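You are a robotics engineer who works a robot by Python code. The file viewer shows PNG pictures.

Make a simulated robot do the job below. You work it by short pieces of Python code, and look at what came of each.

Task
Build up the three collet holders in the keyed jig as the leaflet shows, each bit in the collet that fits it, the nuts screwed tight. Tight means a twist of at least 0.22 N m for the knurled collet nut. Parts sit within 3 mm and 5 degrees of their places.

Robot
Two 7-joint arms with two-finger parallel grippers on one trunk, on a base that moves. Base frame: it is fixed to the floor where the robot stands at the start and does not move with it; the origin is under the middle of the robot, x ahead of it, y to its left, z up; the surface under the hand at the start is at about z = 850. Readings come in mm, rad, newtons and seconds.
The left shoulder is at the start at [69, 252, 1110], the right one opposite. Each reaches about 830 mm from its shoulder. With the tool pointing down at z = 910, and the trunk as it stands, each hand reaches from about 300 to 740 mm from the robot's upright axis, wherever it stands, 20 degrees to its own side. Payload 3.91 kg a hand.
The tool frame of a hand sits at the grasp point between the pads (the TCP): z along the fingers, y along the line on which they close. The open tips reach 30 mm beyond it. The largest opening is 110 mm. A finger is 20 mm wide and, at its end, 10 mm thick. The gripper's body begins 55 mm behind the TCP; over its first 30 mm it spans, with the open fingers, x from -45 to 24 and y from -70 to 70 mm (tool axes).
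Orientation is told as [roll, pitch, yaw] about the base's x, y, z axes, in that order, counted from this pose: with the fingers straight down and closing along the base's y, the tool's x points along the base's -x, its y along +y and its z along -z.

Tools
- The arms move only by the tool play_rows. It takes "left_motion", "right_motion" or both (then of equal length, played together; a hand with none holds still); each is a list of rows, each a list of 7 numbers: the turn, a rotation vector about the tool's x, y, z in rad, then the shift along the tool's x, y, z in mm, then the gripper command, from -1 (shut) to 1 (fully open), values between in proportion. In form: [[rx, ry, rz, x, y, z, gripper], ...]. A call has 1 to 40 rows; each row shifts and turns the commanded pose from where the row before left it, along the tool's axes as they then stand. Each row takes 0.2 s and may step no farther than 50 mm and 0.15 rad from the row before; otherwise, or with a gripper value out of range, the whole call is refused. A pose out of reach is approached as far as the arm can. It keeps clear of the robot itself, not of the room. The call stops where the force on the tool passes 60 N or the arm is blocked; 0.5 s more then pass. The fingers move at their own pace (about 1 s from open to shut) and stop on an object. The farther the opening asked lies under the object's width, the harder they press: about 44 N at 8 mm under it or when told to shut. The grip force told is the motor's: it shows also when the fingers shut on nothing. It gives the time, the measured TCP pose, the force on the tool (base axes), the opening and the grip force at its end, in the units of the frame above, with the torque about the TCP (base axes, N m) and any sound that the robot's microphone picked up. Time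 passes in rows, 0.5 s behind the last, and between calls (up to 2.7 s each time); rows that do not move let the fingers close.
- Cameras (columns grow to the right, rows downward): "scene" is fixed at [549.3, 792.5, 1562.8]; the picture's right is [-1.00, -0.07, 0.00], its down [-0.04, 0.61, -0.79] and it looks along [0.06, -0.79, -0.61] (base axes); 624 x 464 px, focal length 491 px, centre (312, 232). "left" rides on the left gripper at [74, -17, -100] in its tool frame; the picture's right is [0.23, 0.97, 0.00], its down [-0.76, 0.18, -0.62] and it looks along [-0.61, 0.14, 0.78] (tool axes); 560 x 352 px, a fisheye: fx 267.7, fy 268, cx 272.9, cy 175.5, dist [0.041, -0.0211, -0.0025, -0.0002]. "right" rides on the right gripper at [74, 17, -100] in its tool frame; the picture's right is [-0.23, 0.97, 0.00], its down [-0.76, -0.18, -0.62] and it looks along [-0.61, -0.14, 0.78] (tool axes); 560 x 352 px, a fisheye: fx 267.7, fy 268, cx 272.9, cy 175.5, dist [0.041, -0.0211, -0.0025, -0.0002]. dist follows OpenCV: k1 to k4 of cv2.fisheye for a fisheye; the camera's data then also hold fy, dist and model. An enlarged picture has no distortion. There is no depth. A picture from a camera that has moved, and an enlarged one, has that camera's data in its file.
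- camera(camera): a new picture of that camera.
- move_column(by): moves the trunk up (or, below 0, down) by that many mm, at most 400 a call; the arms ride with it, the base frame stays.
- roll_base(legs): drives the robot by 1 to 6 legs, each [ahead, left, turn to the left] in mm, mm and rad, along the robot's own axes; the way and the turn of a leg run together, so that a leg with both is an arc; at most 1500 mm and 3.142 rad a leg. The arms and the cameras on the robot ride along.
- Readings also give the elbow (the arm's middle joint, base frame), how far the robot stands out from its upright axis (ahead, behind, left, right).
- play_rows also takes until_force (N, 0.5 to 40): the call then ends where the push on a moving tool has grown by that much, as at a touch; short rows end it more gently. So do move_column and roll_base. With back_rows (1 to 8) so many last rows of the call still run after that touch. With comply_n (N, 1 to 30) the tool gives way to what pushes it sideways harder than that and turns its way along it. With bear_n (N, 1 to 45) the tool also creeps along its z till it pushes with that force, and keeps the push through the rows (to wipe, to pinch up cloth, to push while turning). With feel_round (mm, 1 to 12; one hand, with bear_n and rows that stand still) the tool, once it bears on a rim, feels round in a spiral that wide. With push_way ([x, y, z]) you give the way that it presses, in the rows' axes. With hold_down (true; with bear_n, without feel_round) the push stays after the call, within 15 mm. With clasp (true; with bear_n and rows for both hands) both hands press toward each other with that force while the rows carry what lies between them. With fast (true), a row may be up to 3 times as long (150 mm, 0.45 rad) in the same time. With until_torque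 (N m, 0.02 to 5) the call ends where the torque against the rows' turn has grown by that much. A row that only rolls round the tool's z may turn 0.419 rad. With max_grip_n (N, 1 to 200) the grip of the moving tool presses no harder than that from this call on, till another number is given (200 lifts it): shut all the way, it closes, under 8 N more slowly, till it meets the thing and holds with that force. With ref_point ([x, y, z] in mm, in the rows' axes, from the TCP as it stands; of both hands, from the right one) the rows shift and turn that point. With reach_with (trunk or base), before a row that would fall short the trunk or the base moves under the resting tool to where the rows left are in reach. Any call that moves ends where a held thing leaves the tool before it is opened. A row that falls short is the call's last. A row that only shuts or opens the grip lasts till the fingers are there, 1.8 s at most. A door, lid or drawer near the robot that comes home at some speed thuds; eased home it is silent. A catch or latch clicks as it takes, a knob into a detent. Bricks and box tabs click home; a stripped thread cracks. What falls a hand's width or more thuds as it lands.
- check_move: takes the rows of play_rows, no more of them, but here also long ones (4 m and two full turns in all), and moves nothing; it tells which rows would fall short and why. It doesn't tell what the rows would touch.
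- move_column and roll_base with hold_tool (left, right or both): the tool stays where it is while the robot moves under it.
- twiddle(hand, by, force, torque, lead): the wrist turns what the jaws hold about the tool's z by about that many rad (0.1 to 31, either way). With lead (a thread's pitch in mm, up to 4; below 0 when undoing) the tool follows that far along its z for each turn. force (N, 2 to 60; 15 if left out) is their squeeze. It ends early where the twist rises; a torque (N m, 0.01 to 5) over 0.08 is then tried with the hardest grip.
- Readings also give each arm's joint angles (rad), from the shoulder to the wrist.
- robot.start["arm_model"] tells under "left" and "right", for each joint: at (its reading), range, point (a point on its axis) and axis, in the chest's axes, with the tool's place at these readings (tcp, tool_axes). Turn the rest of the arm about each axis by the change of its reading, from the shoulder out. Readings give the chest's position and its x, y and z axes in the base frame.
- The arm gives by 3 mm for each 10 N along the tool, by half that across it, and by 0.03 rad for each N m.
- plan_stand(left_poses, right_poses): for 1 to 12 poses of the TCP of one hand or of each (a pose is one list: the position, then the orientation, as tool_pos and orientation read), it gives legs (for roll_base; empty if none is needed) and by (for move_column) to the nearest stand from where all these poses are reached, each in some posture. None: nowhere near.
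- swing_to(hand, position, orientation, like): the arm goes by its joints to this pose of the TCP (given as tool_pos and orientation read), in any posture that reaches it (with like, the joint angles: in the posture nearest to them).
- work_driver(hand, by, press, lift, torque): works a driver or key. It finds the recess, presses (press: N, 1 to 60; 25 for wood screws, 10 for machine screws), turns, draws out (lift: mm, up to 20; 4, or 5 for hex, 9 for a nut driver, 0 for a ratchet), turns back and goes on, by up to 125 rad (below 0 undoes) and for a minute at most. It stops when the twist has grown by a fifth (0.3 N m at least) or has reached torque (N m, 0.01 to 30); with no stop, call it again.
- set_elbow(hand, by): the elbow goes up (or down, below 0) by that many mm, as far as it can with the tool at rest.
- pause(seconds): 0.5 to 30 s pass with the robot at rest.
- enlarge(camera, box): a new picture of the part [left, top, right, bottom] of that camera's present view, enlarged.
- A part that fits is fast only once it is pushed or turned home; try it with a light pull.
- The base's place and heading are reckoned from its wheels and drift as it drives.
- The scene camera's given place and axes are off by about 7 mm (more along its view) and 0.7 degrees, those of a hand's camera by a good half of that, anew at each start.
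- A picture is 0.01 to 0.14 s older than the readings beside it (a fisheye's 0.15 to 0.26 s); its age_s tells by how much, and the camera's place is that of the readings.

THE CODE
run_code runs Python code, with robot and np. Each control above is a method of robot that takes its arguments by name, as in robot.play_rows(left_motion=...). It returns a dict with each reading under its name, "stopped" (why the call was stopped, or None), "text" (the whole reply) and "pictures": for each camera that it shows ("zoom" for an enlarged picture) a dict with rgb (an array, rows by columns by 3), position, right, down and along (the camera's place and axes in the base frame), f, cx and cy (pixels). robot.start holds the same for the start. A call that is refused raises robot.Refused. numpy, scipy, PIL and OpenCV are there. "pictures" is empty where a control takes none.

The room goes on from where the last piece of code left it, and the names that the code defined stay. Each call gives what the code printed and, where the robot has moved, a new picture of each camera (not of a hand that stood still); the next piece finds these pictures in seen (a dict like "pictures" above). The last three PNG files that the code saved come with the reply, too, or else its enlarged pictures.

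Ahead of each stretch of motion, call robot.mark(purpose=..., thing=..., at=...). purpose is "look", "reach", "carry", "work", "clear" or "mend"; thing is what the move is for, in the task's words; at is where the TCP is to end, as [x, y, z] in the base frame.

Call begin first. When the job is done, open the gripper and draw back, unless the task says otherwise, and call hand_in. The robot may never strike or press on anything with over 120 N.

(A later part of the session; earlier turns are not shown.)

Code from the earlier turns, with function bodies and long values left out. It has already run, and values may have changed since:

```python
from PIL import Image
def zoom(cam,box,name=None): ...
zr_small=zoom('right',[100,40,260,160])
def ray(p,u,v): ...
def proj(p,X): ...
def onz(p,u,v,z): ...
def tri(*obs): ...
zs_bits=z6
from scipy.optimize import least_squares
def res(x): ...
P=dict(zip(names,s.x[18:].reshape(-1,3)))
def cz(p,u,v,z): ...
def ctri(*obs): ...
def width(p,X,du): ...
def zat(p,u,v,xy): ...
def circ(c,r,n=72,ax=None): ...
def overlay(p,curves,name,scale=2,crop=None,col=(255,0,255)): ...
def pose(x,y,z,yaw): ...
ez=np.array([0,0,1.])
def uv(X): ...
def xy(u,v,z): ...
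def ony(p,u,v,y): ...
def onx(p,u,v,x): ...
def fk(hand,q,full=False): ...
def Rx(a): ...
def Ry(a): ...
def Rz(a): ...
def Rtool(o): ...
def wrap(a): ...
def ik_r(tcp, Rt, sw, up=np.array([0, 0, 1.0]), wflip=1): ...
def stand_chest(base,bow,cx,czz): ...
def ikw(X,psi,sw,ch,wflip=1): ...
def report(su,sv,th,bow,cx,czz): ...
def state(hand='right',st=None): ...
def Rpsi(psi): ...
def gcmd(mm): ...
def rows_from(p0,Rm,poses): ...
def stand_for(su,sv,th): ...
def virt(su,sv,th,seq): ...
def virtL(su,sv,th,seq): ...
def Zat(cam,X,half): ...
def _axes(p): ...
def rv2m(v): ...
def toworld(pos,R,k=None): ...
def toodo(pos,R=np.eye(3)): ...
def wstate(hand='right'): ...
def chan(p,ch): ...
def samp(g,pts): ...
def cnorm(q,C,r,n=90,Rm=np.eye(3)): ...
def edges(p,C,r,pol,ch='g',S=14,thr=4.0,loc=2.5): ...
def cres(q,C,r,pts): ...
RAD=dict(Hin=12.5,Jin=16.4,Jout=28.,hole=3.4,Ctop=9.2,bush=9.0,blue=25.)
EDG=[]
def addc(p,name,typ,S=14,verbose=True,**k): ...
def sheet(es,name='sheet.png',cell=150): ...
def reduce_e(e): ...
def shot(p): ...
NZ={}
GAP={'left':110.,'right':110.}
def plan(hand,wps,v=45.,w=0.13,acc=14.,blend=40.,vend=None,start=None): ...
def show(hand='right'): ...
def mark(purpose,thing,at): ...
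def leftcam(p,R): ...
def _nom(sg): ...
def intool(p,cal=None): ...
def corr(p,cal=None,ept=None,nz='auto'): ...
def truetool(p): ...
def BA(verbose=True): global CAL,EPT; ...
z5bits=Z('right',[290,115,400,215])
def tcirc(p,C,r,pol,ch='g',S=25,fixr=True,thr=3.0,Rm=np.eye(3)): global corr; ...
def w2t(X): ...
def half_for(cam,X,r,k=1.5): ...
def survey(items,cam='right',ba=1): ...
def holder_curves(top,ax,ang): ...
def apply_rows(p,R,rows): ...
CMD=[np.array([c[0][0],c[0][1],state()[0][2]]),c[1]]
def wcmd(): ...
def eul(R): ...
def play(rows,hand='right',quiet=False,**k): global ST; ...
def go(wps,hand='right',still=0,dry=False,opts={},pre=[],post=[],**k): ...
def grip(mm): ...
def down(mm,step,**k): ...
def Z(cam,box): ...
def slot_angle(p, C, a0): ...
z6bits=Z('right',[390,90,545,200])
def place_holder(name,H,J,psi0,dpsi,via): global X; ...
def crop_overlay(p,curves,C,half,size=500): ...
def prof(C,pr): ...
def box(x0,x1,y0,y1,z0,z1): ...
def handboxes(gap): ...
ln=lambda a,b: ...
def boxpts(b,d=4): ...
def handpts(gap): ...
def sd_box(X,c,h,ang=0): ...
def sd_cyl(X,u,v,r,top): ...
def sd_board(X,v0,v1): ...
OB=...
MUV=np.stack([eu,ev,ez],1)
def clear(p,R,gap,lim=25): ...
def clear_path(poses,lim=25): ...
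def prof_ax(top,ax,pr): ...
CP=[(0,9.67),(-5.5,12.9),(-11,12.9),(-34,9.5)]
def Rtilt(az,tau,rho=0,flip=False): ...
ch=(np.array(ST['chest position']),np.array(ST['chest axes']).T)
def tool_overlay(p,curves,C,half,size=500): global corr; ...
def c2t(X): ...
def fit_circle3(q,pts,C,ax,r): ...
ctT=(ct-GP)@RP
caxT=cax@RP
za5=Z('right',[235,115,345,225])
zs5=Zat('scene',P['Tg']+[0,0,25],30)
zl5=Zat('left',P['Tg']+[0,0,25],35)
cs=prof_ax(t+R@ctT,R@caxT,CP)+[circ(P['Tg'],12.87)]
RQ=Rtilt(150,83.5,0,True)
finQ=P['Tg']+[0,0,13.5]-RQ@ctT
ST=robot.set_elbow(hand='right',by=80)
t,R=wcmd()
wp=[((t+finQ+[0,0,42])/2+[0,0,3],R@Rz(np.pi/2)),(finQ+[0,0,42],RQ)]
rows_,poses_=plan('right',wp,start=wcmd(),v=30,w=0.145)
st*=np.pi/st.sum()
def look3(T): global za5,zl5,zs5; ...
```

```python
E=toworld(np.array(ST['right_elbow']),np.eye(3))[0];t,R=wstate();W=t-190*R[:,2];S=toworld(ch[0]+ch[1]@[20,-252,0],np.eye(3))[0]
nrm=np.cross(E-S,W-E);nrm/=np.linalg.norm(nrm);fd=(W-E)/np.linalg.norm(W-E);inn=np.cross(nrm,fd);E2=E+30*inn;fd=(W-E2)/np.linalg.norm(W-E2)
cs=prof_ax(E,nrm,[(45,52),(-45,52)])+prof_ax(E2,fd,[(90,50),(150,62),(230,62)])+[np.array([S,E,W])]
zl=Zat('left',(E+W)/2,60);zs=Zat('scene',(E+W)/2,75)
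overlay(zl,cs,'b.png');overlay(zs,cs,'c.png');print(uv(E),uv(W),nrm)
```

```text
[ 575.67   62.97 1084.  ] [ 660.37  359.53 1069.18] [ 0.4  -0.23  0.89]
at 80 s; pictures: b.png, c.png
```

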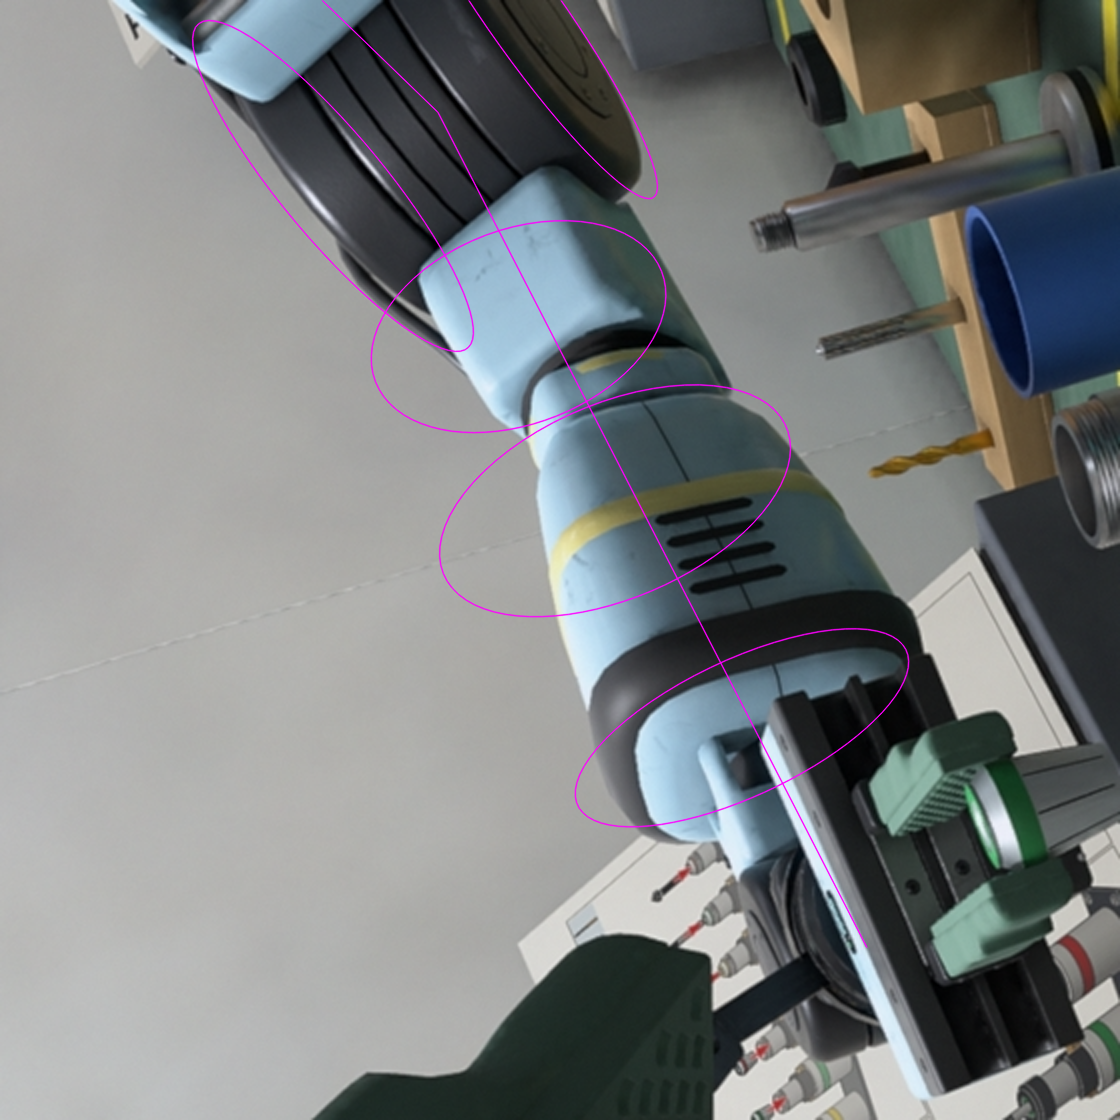

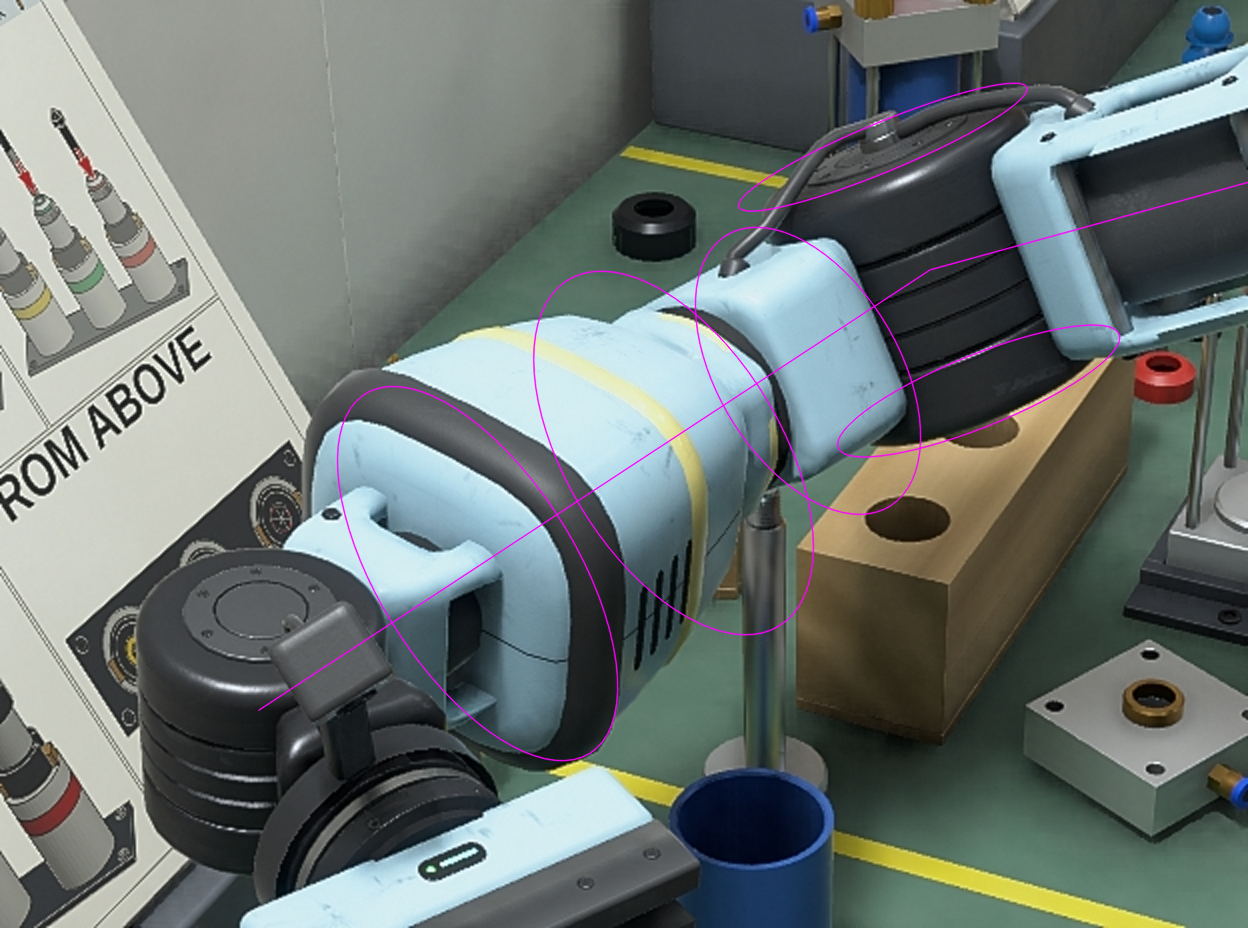

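```python
def armpts(E,W):
    nrm=np.cross(E-S,W-E);nrm/=np.linalg.norm(nrm);fd=(W-E)/np.linalg.norm(W-E);ud=(S-E)/np.linalg.norm(S-E)
    return np.vstack(prof_ax(E,nrm,[(h,r) for h in (-45,-22,0,22,45) for r in (25,52)])+prof_ax(E,fd,[(h,np.interp(h,[0,130,190,250],[50,52,70,70])) for h in range(20,251,10)])+prof_ax(E,ud,[(h,55) for h in range(40,300,15)]))
def armclear(E,W,lim=45):
    X=armpts(E,W)@MUV;return {n:round(float(f(X).min())) for n,f in OB.items() if f(X).min()<lim}
print('now',armclear(E,W))
for A,tl in ((150,83.5),(156,83.5),(150,78),(156,78),(160,78)):
    R=Rtilt(A,tl,0,True);p=P['Tg']+[0,0,15]-R@ctT;po_,Ro_=toodo(p,R);print(A,tl,clear(p,R,36,30))
    for j5 in (2.36,2.46):
        c=[(abs(r[0][4]-j5),r) for r in (ik_r(ch[1].T@(po_-ch[0]),ch[1].T@Ro_,np.radians(sw),ch[1].T@ez,-1) for sw in range(-45,10))]
        r=min(c,key=lambda a:a[0])[1];E_=toworld(ch[0]+ch[1]@r[1],np.eye(3))[0];print('   ',j5,uv(E_).round(),armclear(E_,p-190*R[:,2]))
t,R=wcmd();C0=t+R@ctT-[0,0,4]
e=edges(zs5,C0,RAD['Ctop'],-1,'s',S=20);print(e['n'])
P['tmp']=C0;e.update(name='tmp',typ='Ctop');reduce_e(e)
for dz in (-5,-4,-3): print(dz,cz(zs5,*e['uv'],(t+R@ctT)[2]+dz)-(t+R@ctT))
C1=cz(zs5,*e['uv'],(t+R@ctT)[2]-4)
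Image.fromarray(crop_overlay(zl5,prof_ax(C1,R@caxT,CP),C1-[0,0,15],30)).save('a.png')
```

```text
now {'piston': 37}
150 83.5 {'finger-Tg': 1.2, 'finger-Tr': 24.3, 'body-Tr': 25.9}
    2.36 [ 546.   70. 1037.] {'blue': 28, 'piston': 28}
    2.46 [ 559.   67. 1055.] {'blue': 35, 'piston': 31}
156 83.5 {'finger-Tg': 1.2, 'finger-Tr': 28.1, 'wrist-board': 29.3}
    2.36 [ 548.   93. 1041.] {'blue': 37, 'piston': 37}
    2.46 [ 560.   90. 1058.] {'blue': 44, 'piston': 37}
150 78 {'finger-Tg': 1.1, 'finger-Tr': 25.3, 'body-Tr': 28.0}
    2.36 [ 562.   65. 1060.] {'piston': 34}
    2.46 [ 572.   63. 1077.] {'piston': 35}
156 78 {'finger-Tg': 1.1, 'finger-Tr': 28.7}
    2.36 [ 563.   88. 1062.] {'piston': 37}
    2.46 [ 574.   86. 1081.] {'piston': 35}
160 78 {'finger-Tg': 1.1}
    2.36 [ 562.  104. 1063.] {'piston': 41}
    2.46 [ 573.  102. 1081.] {'piston': 38}
88
-5 [ 0.19 -1.33 -5.  ]
-4 [ 0.07 -0.33 -4.  ]
-3 [-0.04  0.67 -3.  ]
at 80 s; pictures: a.png
```

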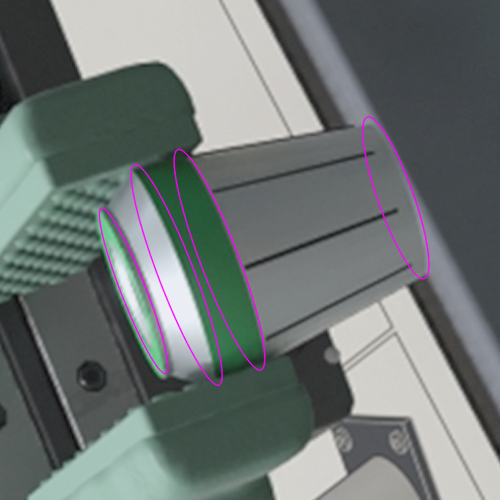

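```python
def lower(dxy,steps,**k):
    Rm=wcmd()[1];rows=[]
    for i,s_ in enumerate(steps):
        f=0.5 if i<2 else 0
        rows.append([0,0,0,*map(float,Rm.T@np.array([dxy[0]*f,dxy[1]*f,-s_])),gcmd(GAP['right'])])
    return play(rows,**k)
mark('carry','green collet',wcmd()[0]-[0,0,49])
lower((0.45,-0.5),[5]*8+[3,2.5,2,2,2,2],until_force=3)
ctT=ctT+[-0.7,0,0]
look3('Tg')
```

```text
t 83.7 stop stopped in row 14 (right hand): the force on the tool changed by as much as was asked; the commanded pose now lies on the row's line, as far along as the tool got | pos [618.48 259.49 998.9 ] uv [496.78 450.62] psi -28.6 tilt [ 1.15 83.65] | F [0.5, -0.6, 1.1] T [0.03, 0.03, 0.0] gap 23.6 43.5 
  q [1.18, 0.419, -1.299, 1.419, 2.503, -1.29, 1.51] elbow [ 562.   65. 1062.] chest [257.1, 223.1, 1241.4]
  >> right joints allow a turn about the tool's z of: [1.745, -4.712]
  >> stopped in row 14 (right hand): the force on the tool changed by as much as was asked; the commanded pose now lies on the row's line, as far along as the tool got
  meas-cmd [-0.51  0.47  0.  ] [1.15 0.15 1.36]
top rel [-0.01  0.26 15.26] [0. 0. 1.]
at 84 s; pictures: scene, right, a.png
```

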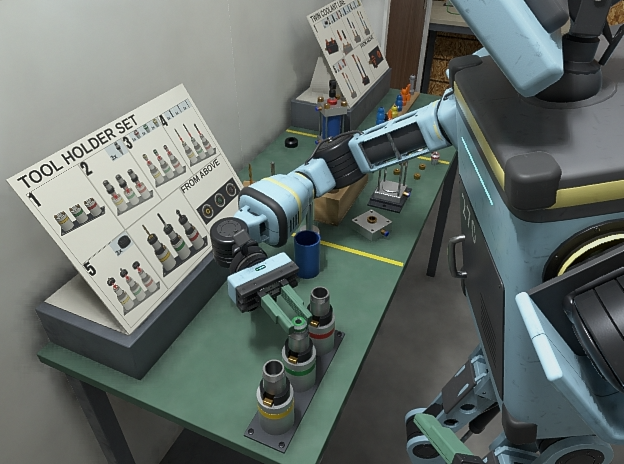

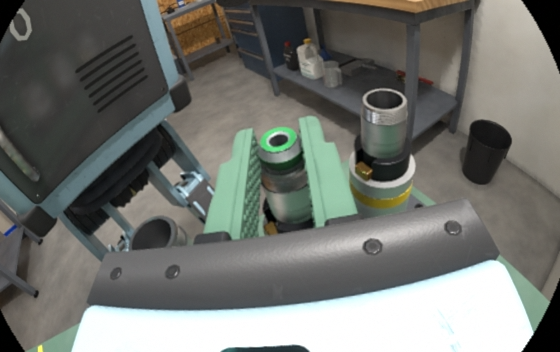

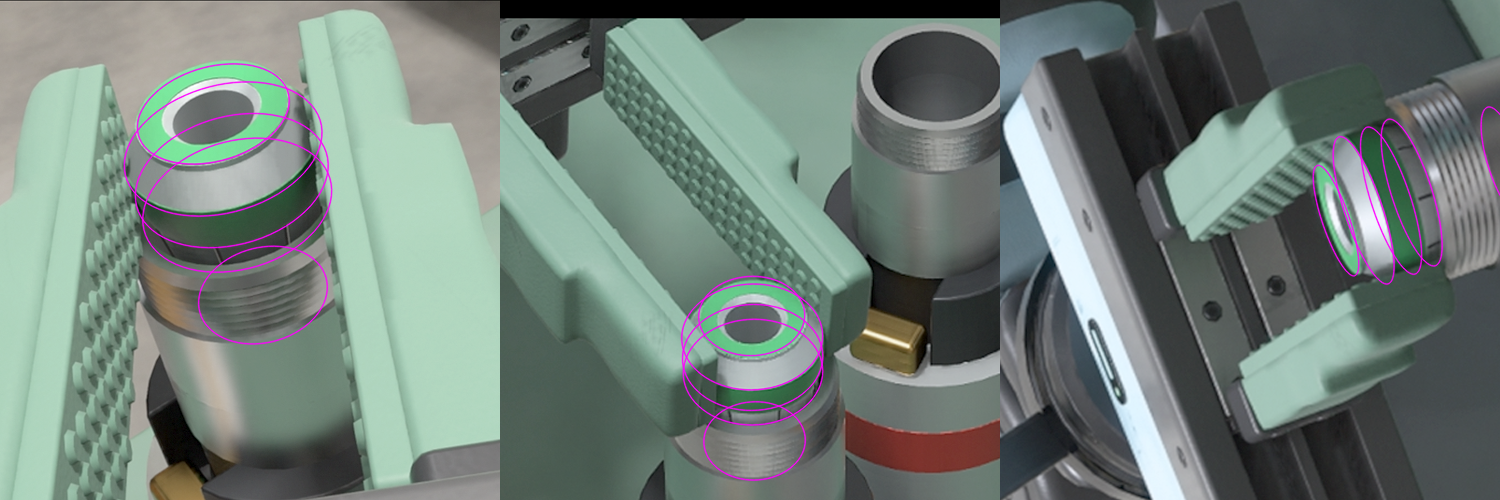

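```python
g,R=wcmd();mark('clear','green collet',g+[0,0,50])
play(grip(44),quiet=True)
P['Kg']=P['Tg']+[0,0,11];survey(['Kg'],cam='scene',ba=0);survey(['Kg'],cam='left',ba=0)
zl=Zat('left',P['Tg']+[0,0,5],22)
GC=P['Cy']+[0,0,17.5]
wp=[(g+[0,0,55],R),(xy(540,310,1075),Rtilt(150,32,0,True)),(xy(580,130,1075),Rpsi(-38)),(GC+[0,0,160],Rpsi(-100)),(GC+[0,0,30],Rpsi(-100))]
kw=dict(blend=[0,30,80,80,60,0],vend=6,still=4)
rows_,poses_=plan('right',wp,start=wcmd(),blend=kw['blend'],vend=6);print(len(rows_),clear_path(poses_,40))
mark('reach','yellow collet',GC)
r=go(wp,**kw)
if r:
    zg=Zat('right',P['Cy'],45);addc(zg,'Cy','Ctop',S=30)
    X,e=tcirc(zg,c2t(P['Cy']),RAD['Ctop'],-1,'s');print(c2t(P['Cy']),X,e['n'],e['rms'])
    BA(0);print(P['Kg']-P['Tg'],truetool(zg)[0]-wcmd()[0])
    Image.fromarray(np.hstack([zg['rgb'],zl['rgb']])).save('a.png')
```

```text
scene Kg Ctop 88 12.0 [ 2. 12.];
   left Kg Ctop 89 12.0 [12. -6.];
30 {'finger-Tg': (11.9, 0), 'finger-Tr': (24.9, 0), 'body-Tr': (27.0, 0), 'finger-eye': (23.1, 29), 'finger-ring': (38.7, 29)}
t 91.1 stop None | pos [ 475.69 -495.43  931.  ] uv [ 613.52 -308.76] psi -100.1 tilt [ 0.06 -0.11] | F [-0.5, -0.8, -0.4] T [-0.01, 0.02, -0.01] gap 43.7 0.1 
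  q [1.772, 1.878, -1.927, 1.443, 1.625, -1.199, 1.679] elbow [ 329. -262. 1230.] chest [256.7, 222.9, 1243.2]
  >> left_mean force: [0.07, -0.06, -0.16]
  >> right_mean force: [-0.3, -0.17, 0.0]
  >> right joints allow a turn about the tool's z of: [1.222, -4.538]
  meas-cmd [ 0.13 -0.72  0.84] [ 0.06 -0.11 -0.09]
  err [ 0.13 -0.72  0.84] 34 rows
   right Cy Ctop 76 12.0 [-4.  3.];[-0.   0.  47.5] [-0.98 -1.2  47.37] 82 0.16522980765808198
chi2 30164109.1 676 rms 20.36 bad [(127, 'Kg', array([326.6,  15.2]))]
left [ 358.7  629.4 1116.7] cam err [0.91 0.64 1.29] tool err [ 0.19 -0.41  0.02] mrad [ 0.2   0.47 -0.4 ]
right [ 525.9 -442.2 1029.5] cam err [-0.07  0.07 -0.25] tool err [-0.95 -0.61  0.7 ] mrad [ 0.37 -0.49  0.06]
[-7.51 63.19 78.08] [ 1.09  0.08 -0.22]
at 91 s; pictures: scene, right, sheet.png, a.png
```

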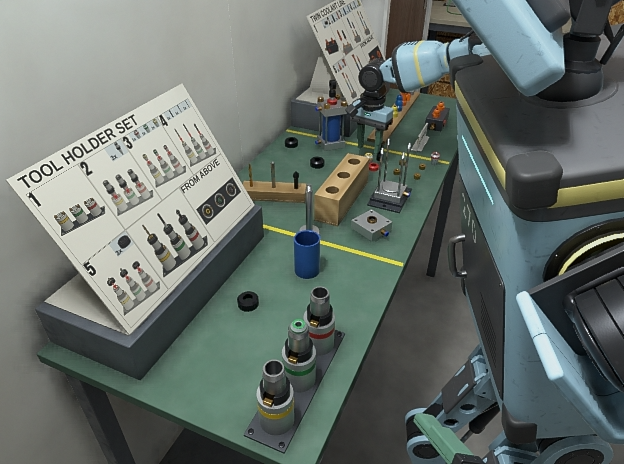

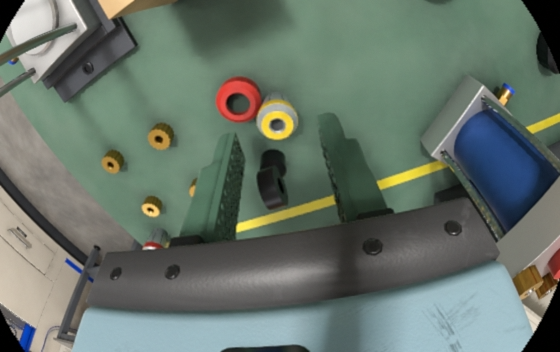

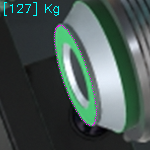

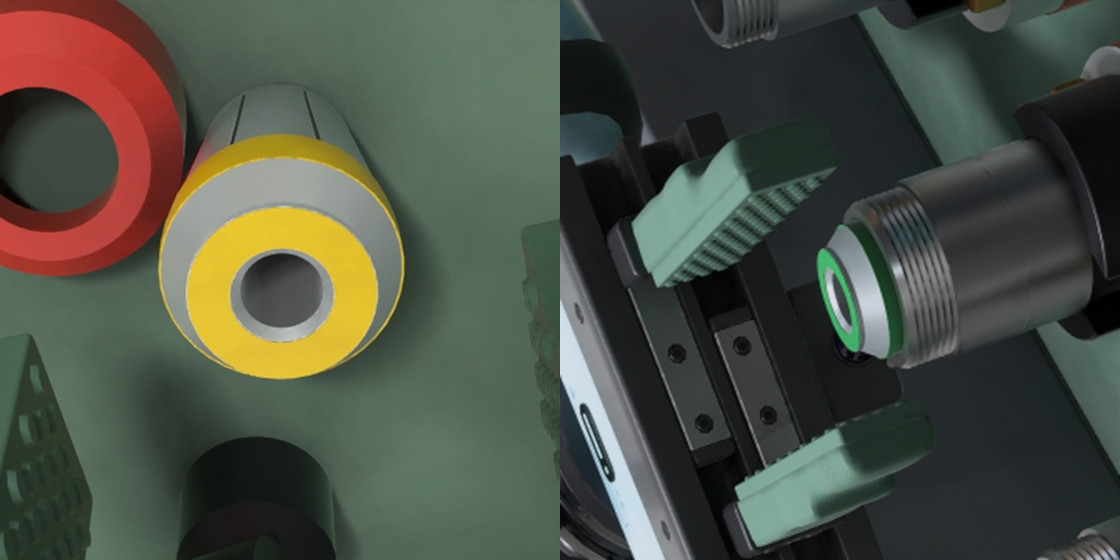

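```python
print([(e['name'],e['C'],e['r']) for e in EDG if e['name']=='Kg'])
EDG[:]=[e for e in EDG if e['name']!='Kg'];P['Kg']=P['Tg']+[0,0,8]
def reduce_e(e):
    q=corr(e['p']);C0=P[e['name']];r0=RAD[e['typ']];d=C0-q['position'];d/=np.linalg.norm(d);a=np.cross(d,q['down']);a/=np.linalg.norm(a);b=np.cross(d,a)
    def f(x):
        c=proj(q,circ(C0+x[0]*a+x[1]*b,x[2],120));A=c[:-1];D=c[1:]-A;pts=e['pts']
        t=np.clip(((pts[:,None]-A)*D).sum(2)/(D*D).sum(1),0,1);V=pts[:,None]-A-t[...,None]*D;i=np.linalg.norm(V,axis=2).argmin(1);V=V[np.arange(len(i)),i];Dn=D[i]/np.linalg.norm(D[i],axis=1)[:,None]
        return V[:,0]*Dn[:,1]-V[:,1]*Dn[:,0]
    c0=proj(q,C0)[0];J=np.stack([proj(q,C0+a)[0]-c0,proj(q,C0+b)[0]-c0],1);x0=np.linalg.solve(J,e['shift'])
    s=least_squares(f,[*x0,r0],loss='soft_l1',f_scale=0.4)
    C=C0+s.x[0]*a+s.x[1]*b;e['uv']=proj(q,C)[0];e['C']=C;e['r']=s.x[2];e['rpx']=s.x[2]*q['f']/((C-q['position'])@q['along'])
    return e
survey(['Kg'],cam='scene',ba=0);survey(['Kg'],cam='left',ba=2);print(P['Kg']-P['Tg'])
t,R=wcmd();GC=t+R@(np.array([X[0],X[1]+0.2,X[2]-18.0]))
go([(GC+[0,0,18],R),(GC,R)],v=8,acc=4,vend=2.5,blend=5)
zg=Zat('right',P['Cy'],45)
X,e=tcirc(zg,[0,0,18],RAD['Ctop'],-1,'s');print(X,e['n'],e['rms'])
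if np.abs(X-[0,0,18]).max()<1.5:
    play(grip(0))
    zg=Zat('right',P['Cy'],45);X,e=tcirc(zg,[0,0,18],RAD['Ctop'],-1,'s');print(X,e['n'],e['rms'])
Image.fromarray(zg['rgb']).save('a.png')
```

```text
[('Kg', array([602.94, 279.56, 995.43]), np.float64(9.676168325303856)), ('Kg', array([  9976.22, -12587.35,    995.43]), np.float64(15926.649656995509))]
   scene Kg Ctop 88 12.0 [ 1. -2.];
   left Kg Ctop 90 12.0 [-1. -1.];
chi2 167.3 676 rms 0.12 bad []
scene [ 5.86 -1.31 -9.32] [ 0.46 -0.23 -0.36] sd [1.24 0.76 0.99] [0.03 0.05 0.05]
left [ 2.86  2.8  -2.55] [-0.11 -0.32  0.09] sd [0.59 0.64 0.57] [0.06 0.07 0.05]
right [-3.34 -2.19  1.46] [-0.29 -0.21  0.13] sd [0.18 0.22 0.36] [0.05 0.04 0.04]
{1: (array([-0.19,  2.66]), 0.0037)} {'Ctop': 9.71, 'Hin': 12.9, 'Jin': 16.57, 'Jout': 28.01, 'blue': 25.04, 'hole': 3.71}
Cg [703.55 -21.98 882.8 ] [670.72 213.55] [0.67 0.62 0.44]
Cr [ 278.74 -516.7   882.77] [ 434.88 -394.39] [0.6  0.55 0.45]
Cy [ 475.41 -494.96  882.78] [ 613.09 -308.41] [0.62 0.53 0.46]
H1 [ 571.12 -223.57  986.65] [612.97 -20.64] [0.59 0.5  0.41]
H2 [ 545.19 -297.08  986.65] [613.   -98.59] [0.59 0.49 0.41]
H3 [ 519.19 -370.6   986.69] [ 612.96 -176.57] [0.59 0.49 0.41]
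Jg [603.84 276.71 924.54] [477.24 461.99] [0.78 0.68 0.41]
Jr [575.41 196.58 924.56] [477.12 376.97] [0.72 0.63 0.41]
Jy [632.26 356.79 924.53] [477.37 546.96] [0.84 0.72 0.42]
Kg [603.44 276.92 992.74] [476.79 462.05] [0.78 0.68 0.39]
N1 [725.31 102.56 868.14] [649.77 338.22] [0.97 0.99 0.8 ]
N2 [ 624.86 -480.05  868.15] [ 749.05 -244.58] [1.   1.24 0.8 ]
N3 [ 715.59 -600.81  868.15] [ 874.82 -328.24] [1.06 1.44 0.8 ]
Tg [603.57 276.91 984.54] [476.92 462.09] [0.78 0.68 0.39]
Tr [574.92 196.7  984.5 ] [476.61 376.91] [0.73 0.7  0.4 ]
Ty [631.66 356.87 984.55] [476.78 546.83] [0.84 0.72 0.4 ]
left [ 358.7  629.4 1116.7] cam err [0.89 0.64 1.29] tool err [ 0.17 -0.4   0.02] mrad [ 0.23  0.45 -0.39]
right [ 525.9 -442.2 1029.5] cam err [-0.06  0.05 -0.33] tool err [-0.94 -0.64  0.62] mrad [ 0.37 -0.47  0.06]
[-0.14  0.01  8.2 ]
t 92.7 stop None | pos [ 475.79 -495.81  901.1 ] uv [ 613.73 -309.08] psi -100.1 tilt [ 0.06 -0.11] | F [1.2, -0.8, 0.9] T [0.04, 0.0, -0.01] gap 43.7 0.1 
  q [1.805, 1.843, -2.047, 1.401, 1.649, -1.114, 1.665] elbow [ 338. -259. 1224.] chest [256.5, 222.9, 1243.7]
  >> right joints allow a turn about the tool's z of: [1.222, -4.538]
  meas-cmd [ 1.28 -0.66  0.31] [ 0.06 -0.11 -0.09]
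  err [ 1.28 -0.65  0.31] 7 rows
[ 0.24 -0.41 18.85] 86 0.17560642573258448
t 93.5 stop None | pos [ 475.49 -495.91  900.9 ] uv [ 613.48 -309.28] psi -100.1 tilt [ 0.06 -0.11] | F [-0.2, 1.0, 0.0] T [-0.01, 0.01, -0.02] gap 23.8 44.4 
  q [1.805, 1.843, -2.047, 1.401, 1.649, -1.114, 1.663] elbow [ 338. -259. 1224.] chest [256.3, 222.9, 1243.7]
  >> left_mean force: [-0.3, 0.21, -0.1]
  >> right_mean force: [0.21, -0.03, -0.06]
  >> right joints allow a turn about the tool's z of: [1.222, -4.538]
  meas-cmd [ 0.98 -0.76  0.11] [ 0.06 -0.11 -0.09]
[ 0.47 -0.19 18.41] 86 0.2550772928075773
at 94 s; pictures: scene, right, sheet.png, a.png
```

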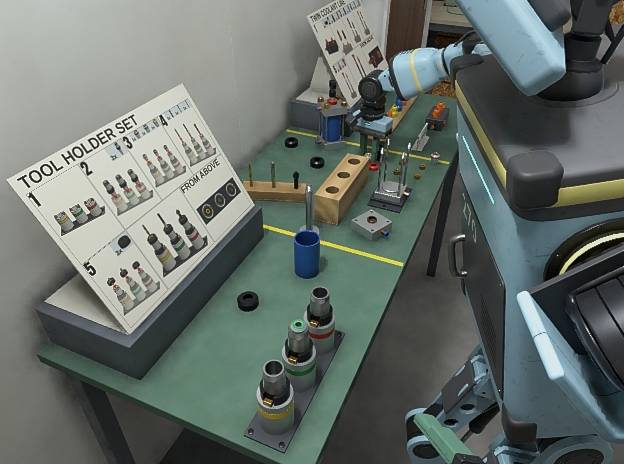

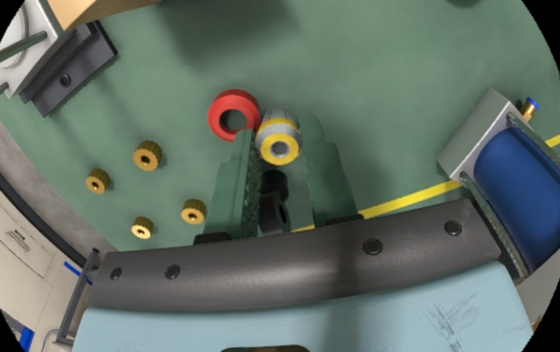

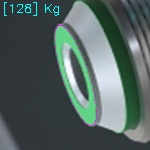

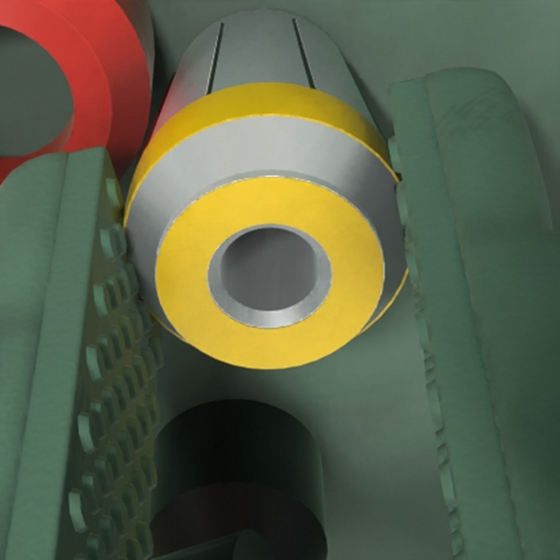

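```python
def place_collet(name,T,psi0,psi1,via):
    global ctT,caxT
    Rg=Rpsi(psi1);fin=P[T]+[0,0,30]-Rg@[X[0],X[1],0];g=wcmd()[0]
    mark('carry',name,fin)
    wp=[(np.array([g[0],g[1],1075]),Rpsi(psi0))]+[(v,None) for v in via]+[(fin+[0,0,68],Rg),(fin+[0,0,32],Rg)]
    bl=[0,60]+[100]*len(via)+[25,0]
    rows_,poses_=plan('right',wp,start=wcmd(),blend=bl,vend=6);print(len(rows_),clear_path([(p,R,26) for p,R,_ in poses_],30))
    r=go(wp,blend=bl,vend=6);assert r and not r['stopped'] and 22<r['right_finger_gap']<27
    assert np.abs(state()[0]-CMD[0]).max()<2.6
    lower((0,0),[5]*5+[3,2,1.5,1.5,1.5],until_force=3)
    ctT=X.copy();caxT=-ez;look3(T)
place_collet('yellow collet','Ty',-100,10,[xy(585,70,1082),xy(525,300,1082)])
```

```text
29 {'finger-ring': (18.7, 0), 'finger-eye': (19.7, 0)}
t 99.7 stop None | pos [ 631.12  356.98 1044.8 ] uv [476.23 546.76] psi 10.1 tilt [-0.17 -0.06] | F [-0.1, -0.1, -0.5] T [0.05, -0.03, 0.04] gap 23.8 43.9 
  q [1.78, -0.094, -1.567, 1.473, 1.557, -1.578, 1.772] elbow [ 563.  246. 1229.] chest [257.1, 222.9, 1242.8]
  >> right joints allow a turn about the tool's z of: [1.222, -4.712]
  meas-cmd [-1.04  0.01 -1.75] [-0.17 -0.06  0.09]
  err [-1.04  0.   -1.75] 29 rows
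t 102.0 stop stopped in row 9 (right hand): the force on the tool changed by as much as was asked; the commanded pose now lies on the row's line, as far along as the tool got | pos [ 630.42  356.87 1016.8 ] uv [475.61 546.43] psi 10.1 tilt [-0.17 -0.17] | F [-0.4, 0.7, -0.3] T [-0.02, 0.0, 0.01] gap 23.8 43.4 
  q [1.747, -0.096, -1.614, 1.466, 1.527, -1.531, 1.768] elbow [ 562.  246. 1221.] chest [257.0, 222.9, 1242.9]
  >> right joints allow a turn about the tool's z of: [1.222, -4.712]
  >> stopped in row 9 (right hand): the force on the tool changed by as much as was asked; the commanded pose now lies on the row's line, as far along as the tool got
  meas-cmd [-1.74 -0.09  0.  ] [-0.17 -0.17  0.09]
top rel [-0.   -0.   13.84] [-0. -0.  1.]
at 102 s; pictures: scene, right, a.png
```

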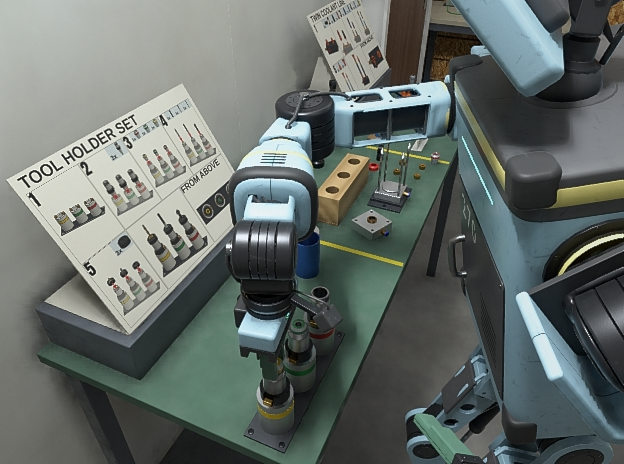

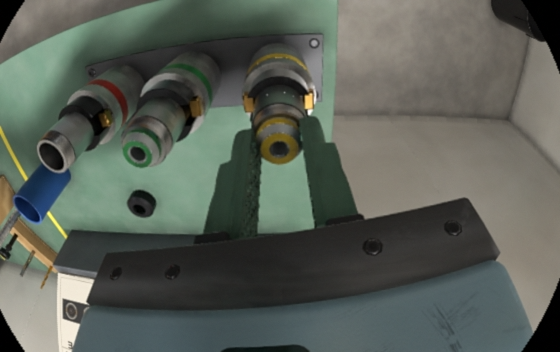

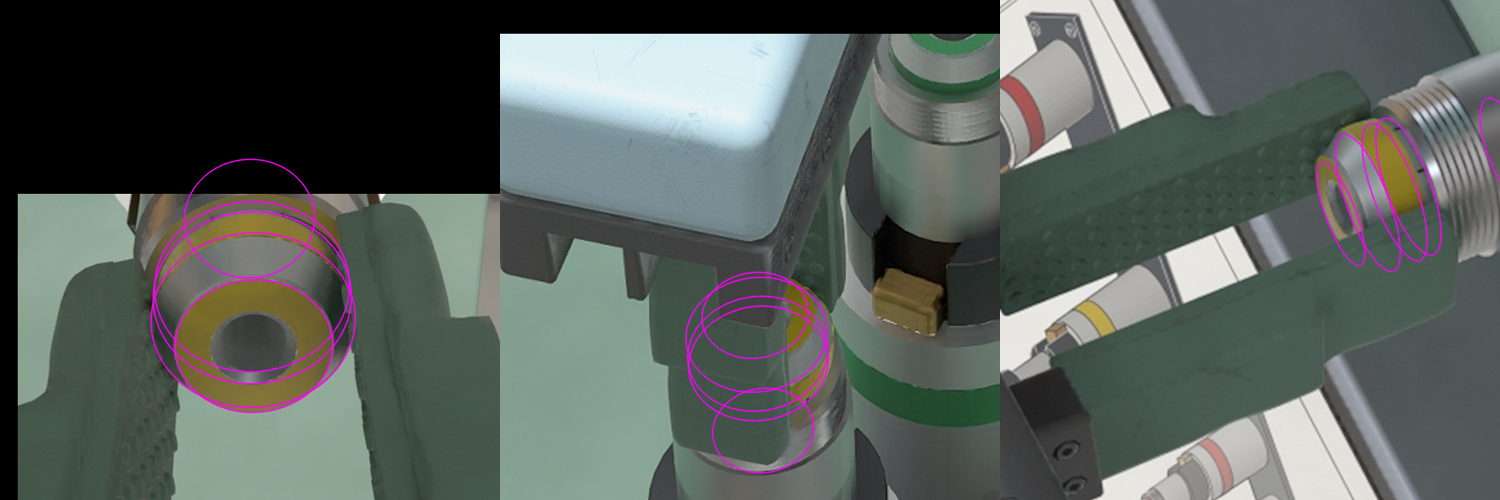

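```python
g,R=wcmd();mark('clear','yellow collet',g+[0,0,50])
play(grip(44),quiet=True)
P['Ky']=P['Ty']+[0,0,8.2];survey(['Ky','Kg','Tr'],ba=0)
GC=P['Cr']+[0,0,18]
print([uv(cz(zr_small,*q,850)) for q in ((98,305),(80,250))])
wp=[(g+[0,0,55],R),(xy(525,300,1072),None),(xy(575,70,1072),None),(xy(540,-200,1072),None),(GC+[0,0,150],Rpsi(-110)),(GC+[0,0,30],Rpsi(-110))]
kw=dict(blend=[0,25,100,100,100,55,0],vend=6,still=3)
rows_,poses_=plan('right',wp,start=wcmd(),blend=kw['blend'],vend=6);print(len(rows_),clear_path(poses_,40))
mark('reach','red collet',GC)
r=go(wp,**kw)
if r:
    zg=Zat('right',P['Cr'],45);addc(zg,'Cr','Ctop',S=30)
    X,e=tcirc(zg,c2t(P['Cr']),RAD['Ctop'],-1,'s');print(c2t(P['Cr']),X,e['n'],e['rms'])
    survey(['Ky'],cam='scene',ba=0);o=survey(['Ky','Kg'],cam='left');print(P['Ky']-P['Ty'],truetool(zg)[0]-wcmd()[0])
    Image.fromarray(np.hstack([zg['rgb'],o['Ky']['rgb']])).save('a.png')
```

```text
right Ky Ctop 82 10.4 [12. 20.];   right Kg Ctop 68 7.0 [24. 20.];   right Tr Hin 90 12.0 [17. 12.];
[array([ 521.14, -452.12,  850.  ]), array([ 488.77, -452.03,  850.  ])]
30 {'finger-Ty': (13.1, 0), 'finger-Tg': (37.0, 0), 'finger-rods': (35.3, 18)}
t 109.3 stop None | pos [ 279.07 -518.94  931.  ] uv [ 435.95 -396.4 ] psi -109.7 tilt [0.17 0.  ] | F [0.2, 0.1, -0.2] T [0.02, 0.01, -0.01] gap 43.7 0.1 
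  q [1.972, 2.36, -1.909, 1.513, 1.454, -1.354, 1.482] elbow [ 175. -245. 1188.] chest [256.8, 222.9, 1243.1]
  >> left_mean force: [0.18, -0.14, -0.02]
  >> right_mean force: [-0.4, 0.03, 0.1]
  >> right joints allow a turn about the tool's z of: [1.571, -4.363]
  meas-cmd [ 0.33 -2.25  0.23] [0.17 0.   0.29]
  err [ 0.34 -2.24  0.23] 33 rows
   right Cr Ctop 80 10.7 [-9. -8.];[-0. -0. 48.] [ 0.83 -1.4  48.19] 82 0.16590008420332752
   scene Ky Ctop 84 12.0 [2. 0.];
   left Ky Ctop 90 12.0 [ 0. -1.];   left Kg Ctop 90 12.0 [ 0. -1.];
chi2 187.1 718 rms 0.12 bad []
right [ 562.6  383.7 1116.6] cam err [ 1.77  0.26 -0.19] tool err [ 1.03 -0.4  -0.16] mrad [0.28 0.35 0.05]
right [ 336.2 -474.  1029.8] cam err [-0.19  0.52 -1.05] tool err [-0.16  0.26  0.08] mrad [-0.2  -0.07  0.1 ]
[-0.28 -0.01  8.14] [ 0.22 -1.23  0.03]
at 109 s; pictures: scene, right, sheet.png, a.png
```

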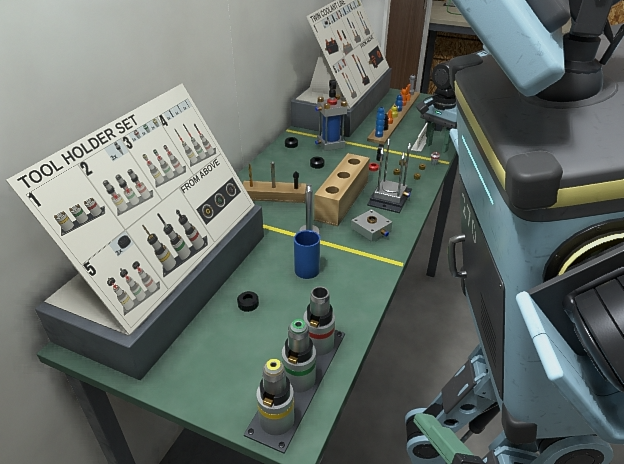

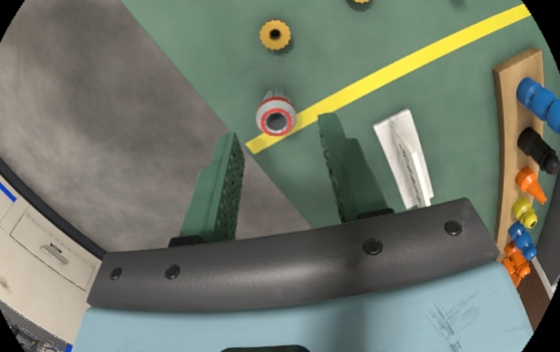

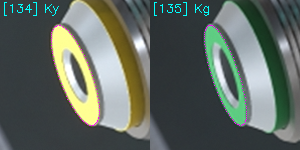

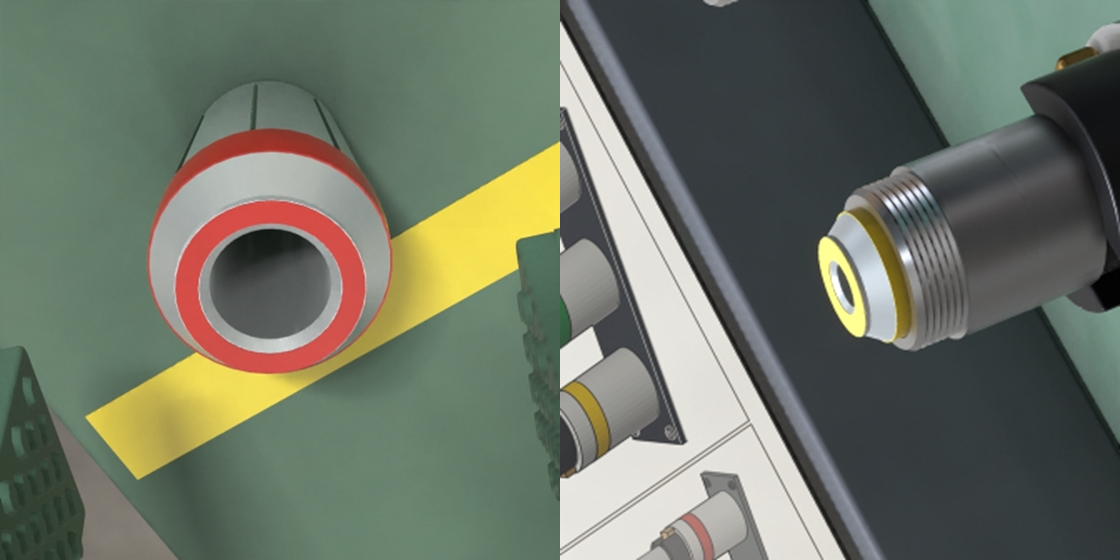

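```python
t,R=wcmd();GC=t+R@(np.array([0.8*X[0],0.8*(X[1]+0.2),X[2]-18.0]))
go([(GC+[0,0,18],R),(GC,R)],v=8,acc=4,vend=2.5,blend=5)
zg=Zat('right',P['Cr'],45)
X,e=tcirc(zg,[0,0,18],RAD['Ctop'],-1,'s');print(X,e['n'],e['rms'])
assert np.abs(X-[0,0,18]).max()<1.5
play(grip(0))
zg=Zat('right',P['Cr'],45);X,e=tcirc(zg,[0,0,18],RAD['Ctop'],-1,'s');print(X,e['n'],e['rms'])
assert np.abs(X-[0,0,18]).max()<1.5
zCr=zg;XCr=X.copy()
place_collet('red collet','Tr',-110,10,[xy(540,-200,1090),xy(578,70,1085),xy(540,230,1082)])
```

```text
t 110.9 stop None | pos [ 280.   -516.36  899.  ] uv [ 435.96 -393.66] psi -109.7 tilt [0.17 0.  ] | F [-0.2, 0.5, -0.2] T [-0.01, 0.01, 0.01] gap 43.7 0.1 
  q [2.014, 2.349, -2.002, 1.482, 1.435, -1.288, 1.48] elbow [ 181. -246. 1178.] chest [256.8, 222.9, 1243.1]
  >> right joints allow a turn about the tool's z of: [1.571, -4.363]
  meas-cmd [ 1.44 -0.57 -1.58] [0.17 0.   0.29]
  err [ 1.44 -0.56 -1.58] 7 rows
[-1.24 -0.41 18.35] 77 0.24804588483392137
t 111.7 stop None | pos [ 280.   -516.36  899.1 ] uv [ 435.96 -393.66] psi -109.7 tilt [0.17 0.  ] | F [0.0, -0.1, -0.6] T [0.02, -0.03, 0.0] gap 23.8 43.8 
  q [2.014, 2.349, -2.0, 1.482, 1.435, -1.288, 1.48] elbow [ 183. -244. 1180.] chest [256.8, 222.9, 1243.1]
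  >> left_mean force: [-0.01, 0.12, -0.25]
  >> right_mean force: [0.02, 0.1, 0.21]
  >> right joints allow a turn about the tool's z of: [1.571, -4.363]
  meas-cmd [ 1.44 -0.57 -1.48] [0.17 0.   0.29]
[-1.07 -0.16 17.3 ] 86 0.30070266059078976
28 {}
t 117.7 stop None | pos [ 572.68  196.   1047.5 ] uv [474.73 375.51] psi 10.0 tilt [0.   0.11] | F [-0.4, 0.2, 0.2] T [-0.02, 0.06, 0.0] gap 23.8 43.7 
  q [1.745, 0.387, -1.532, 2.133, 1.548, -1.609, 1.95] elbow [ 611.   93. 1223.] chest [256.7, 222.9, 1243.4]
  >> right joints allow a turn about the tool's z of: [1.047, -4.887]
  meas-cmd [-1.42 -0.71  0.9 ] [-0.    0.11 -0.01]
  err [-1.42 -0.71  0.9 ] 28 rows
t 120.3 stop stopped in row 10 (right hand): the force on the tool changed by as much as was asked; the commanded pose now lies on the row's line, as far along as the tool got | pos [ 572.37  196.7  1016.2 ] uv [474.21 376.07] psi 10.0 tilt [0. 0.] | F [0.7, -0.2, 0.8] T [0.0, -0.03, -0.01] gap 23.8 44.6 
  q [1.691, 0.386, -1.581, 2.122, 1.47, -1.578, 1.943] elbow [ 610.   96. 1206.] chest [256.6, 222.9, 1243.3]
  >> right joints allow a turn about the tool's z of: [1.047, -4.887]
  >> stopped in row 10 (right hand): the force on the tool changed by as much as was asked; the commanded pose now lies on the row's line, as far along as the tool got
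  meas-cmd [-1.72 -0.01  0.  ] [ 0.    0.   -0.01]
top rel [-0.  -0.  14.3] [-0. -0.  1.]
at 120 s; pictures: scene, right, a.png
```

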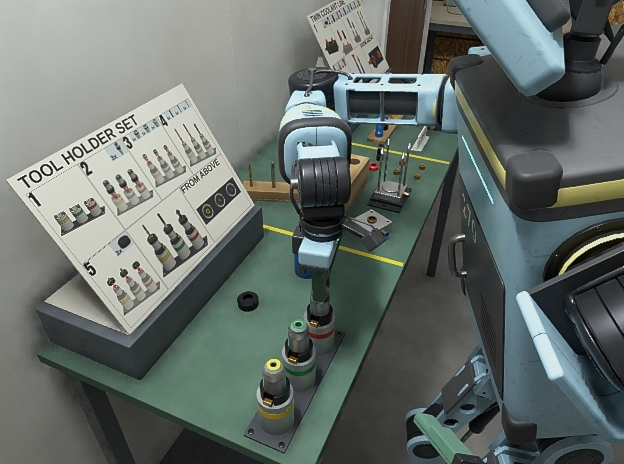

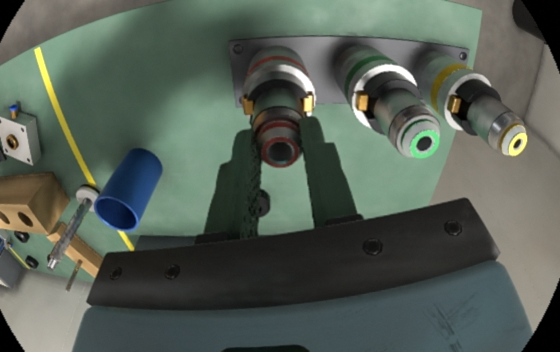

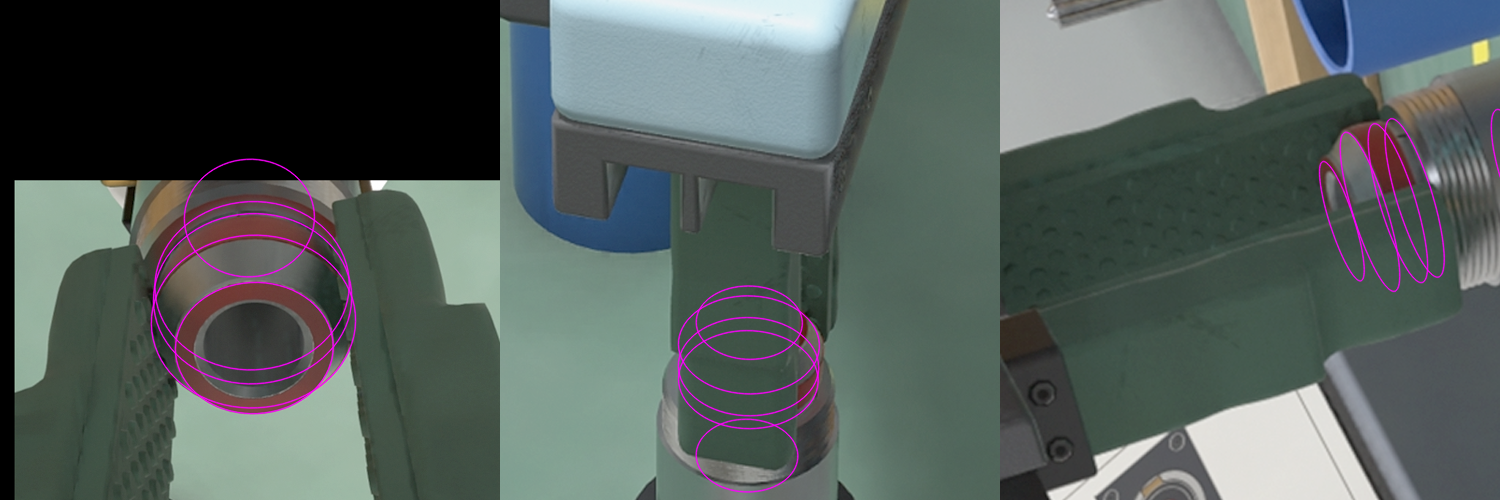

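```python
g,R=wcmd();mark('clear','red collet',g+[0,0,50])
play(grip(40),quiet=True)
P['Kr']=P['Tr']+[0,0,8.2];survey(['Ky','Kg','Kr'],ba=0);survey(['Kr'],cam='left');print(P['Kr']-P['Tr'])
BIT={}
for n,hs,h5,ts,t5 in (('csk',(477,295),(98,178),(474,163),(119,281)),('reamer',(302,287),(263,257),(293,91),(325,424)),('drill',(129,279),(414,327),(114,104),(487,472))):
    h=ctri((zs_bits,*hs),(z5bits,*h5));t=ctri((zs_bits,*ts),(z5bits,*t5));BIT[n]=(h[0],t[0]);print(n,h,t,uv(h[0]))
RB=dict(csk=6,reamer=5,drill=4)
for nm,p,C in (('red',zCr,XCr),):
    for r in (6.2,7.2):
        print(r,tcirc(p,C+[0,0,1 if r<7 else 0],r,1,'g' if r<7 else 's',S=6)[0])
cs=[]
for n,(h,t) in BIT.items(): cs+=[circ(h,RB[n]),circ([h[0],h[1],t[2]-(4 if n!='csk' else 10)],RB[n] if n!='csk' else 8.5),np.array([h,[h[0],h[1],t[2]]])]
overlay(z6bits,cs,'a.png');overlay(z5bits,cs,'b.png');overlay(zs_bits,cs,'c.png')
```

```text
right Ky Ctop 87 12.0 [2. 4.];   right Kg Ctop 88 12.0 [4. 6.];   right Kr Ctop 84 10.9 [5. 3.];
   left Kr Ctop 48 3.5 [0. 0.];
chi2 228.6 742 rms 0.15 bad []
right [ 336.2 -474.  1029.8] cam err [-0.2   0.52 -1.09] tool err [-0.17  0.26  0.05] mrad [-0.2  -0.07  0.1 ]
right [ 503.8  223.3 1116. ] cam err [0.3  0.28 0.36] tool err [-0.02 -0.7   0.56] mrad [-0.    0.26  0.9 ]
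[-0.05  0.2   7.96]
csk (array([ 668.82, -301.16,  878.53]), [0.4, 0.4]) (array([ 668.54, -301.16,  930.  ]), [0.1, 0.1]) [730.93 -61.27 878.53]
reamer (array([ 729.3 , -302.02,  878.24]), [0.5, 0.5]) (array([ 728.55, -301.84,  954.21]), [0.0, 0.0]) [788.24 -41.94 878.24]
drill (array([ 789.24, -301.92,  878.53]), [0.4, 0.4]) (array([ 788.59, -301.67,  945.82]), [0.9, 0.9]) [844.74 -21.89 878.53]
6.2 [-0.57 -0.06 17.69]
7.2 [ 0.37  0.11 15.16]
at 121 s; pictures: scene, right, a.png, b.png, c.png
```

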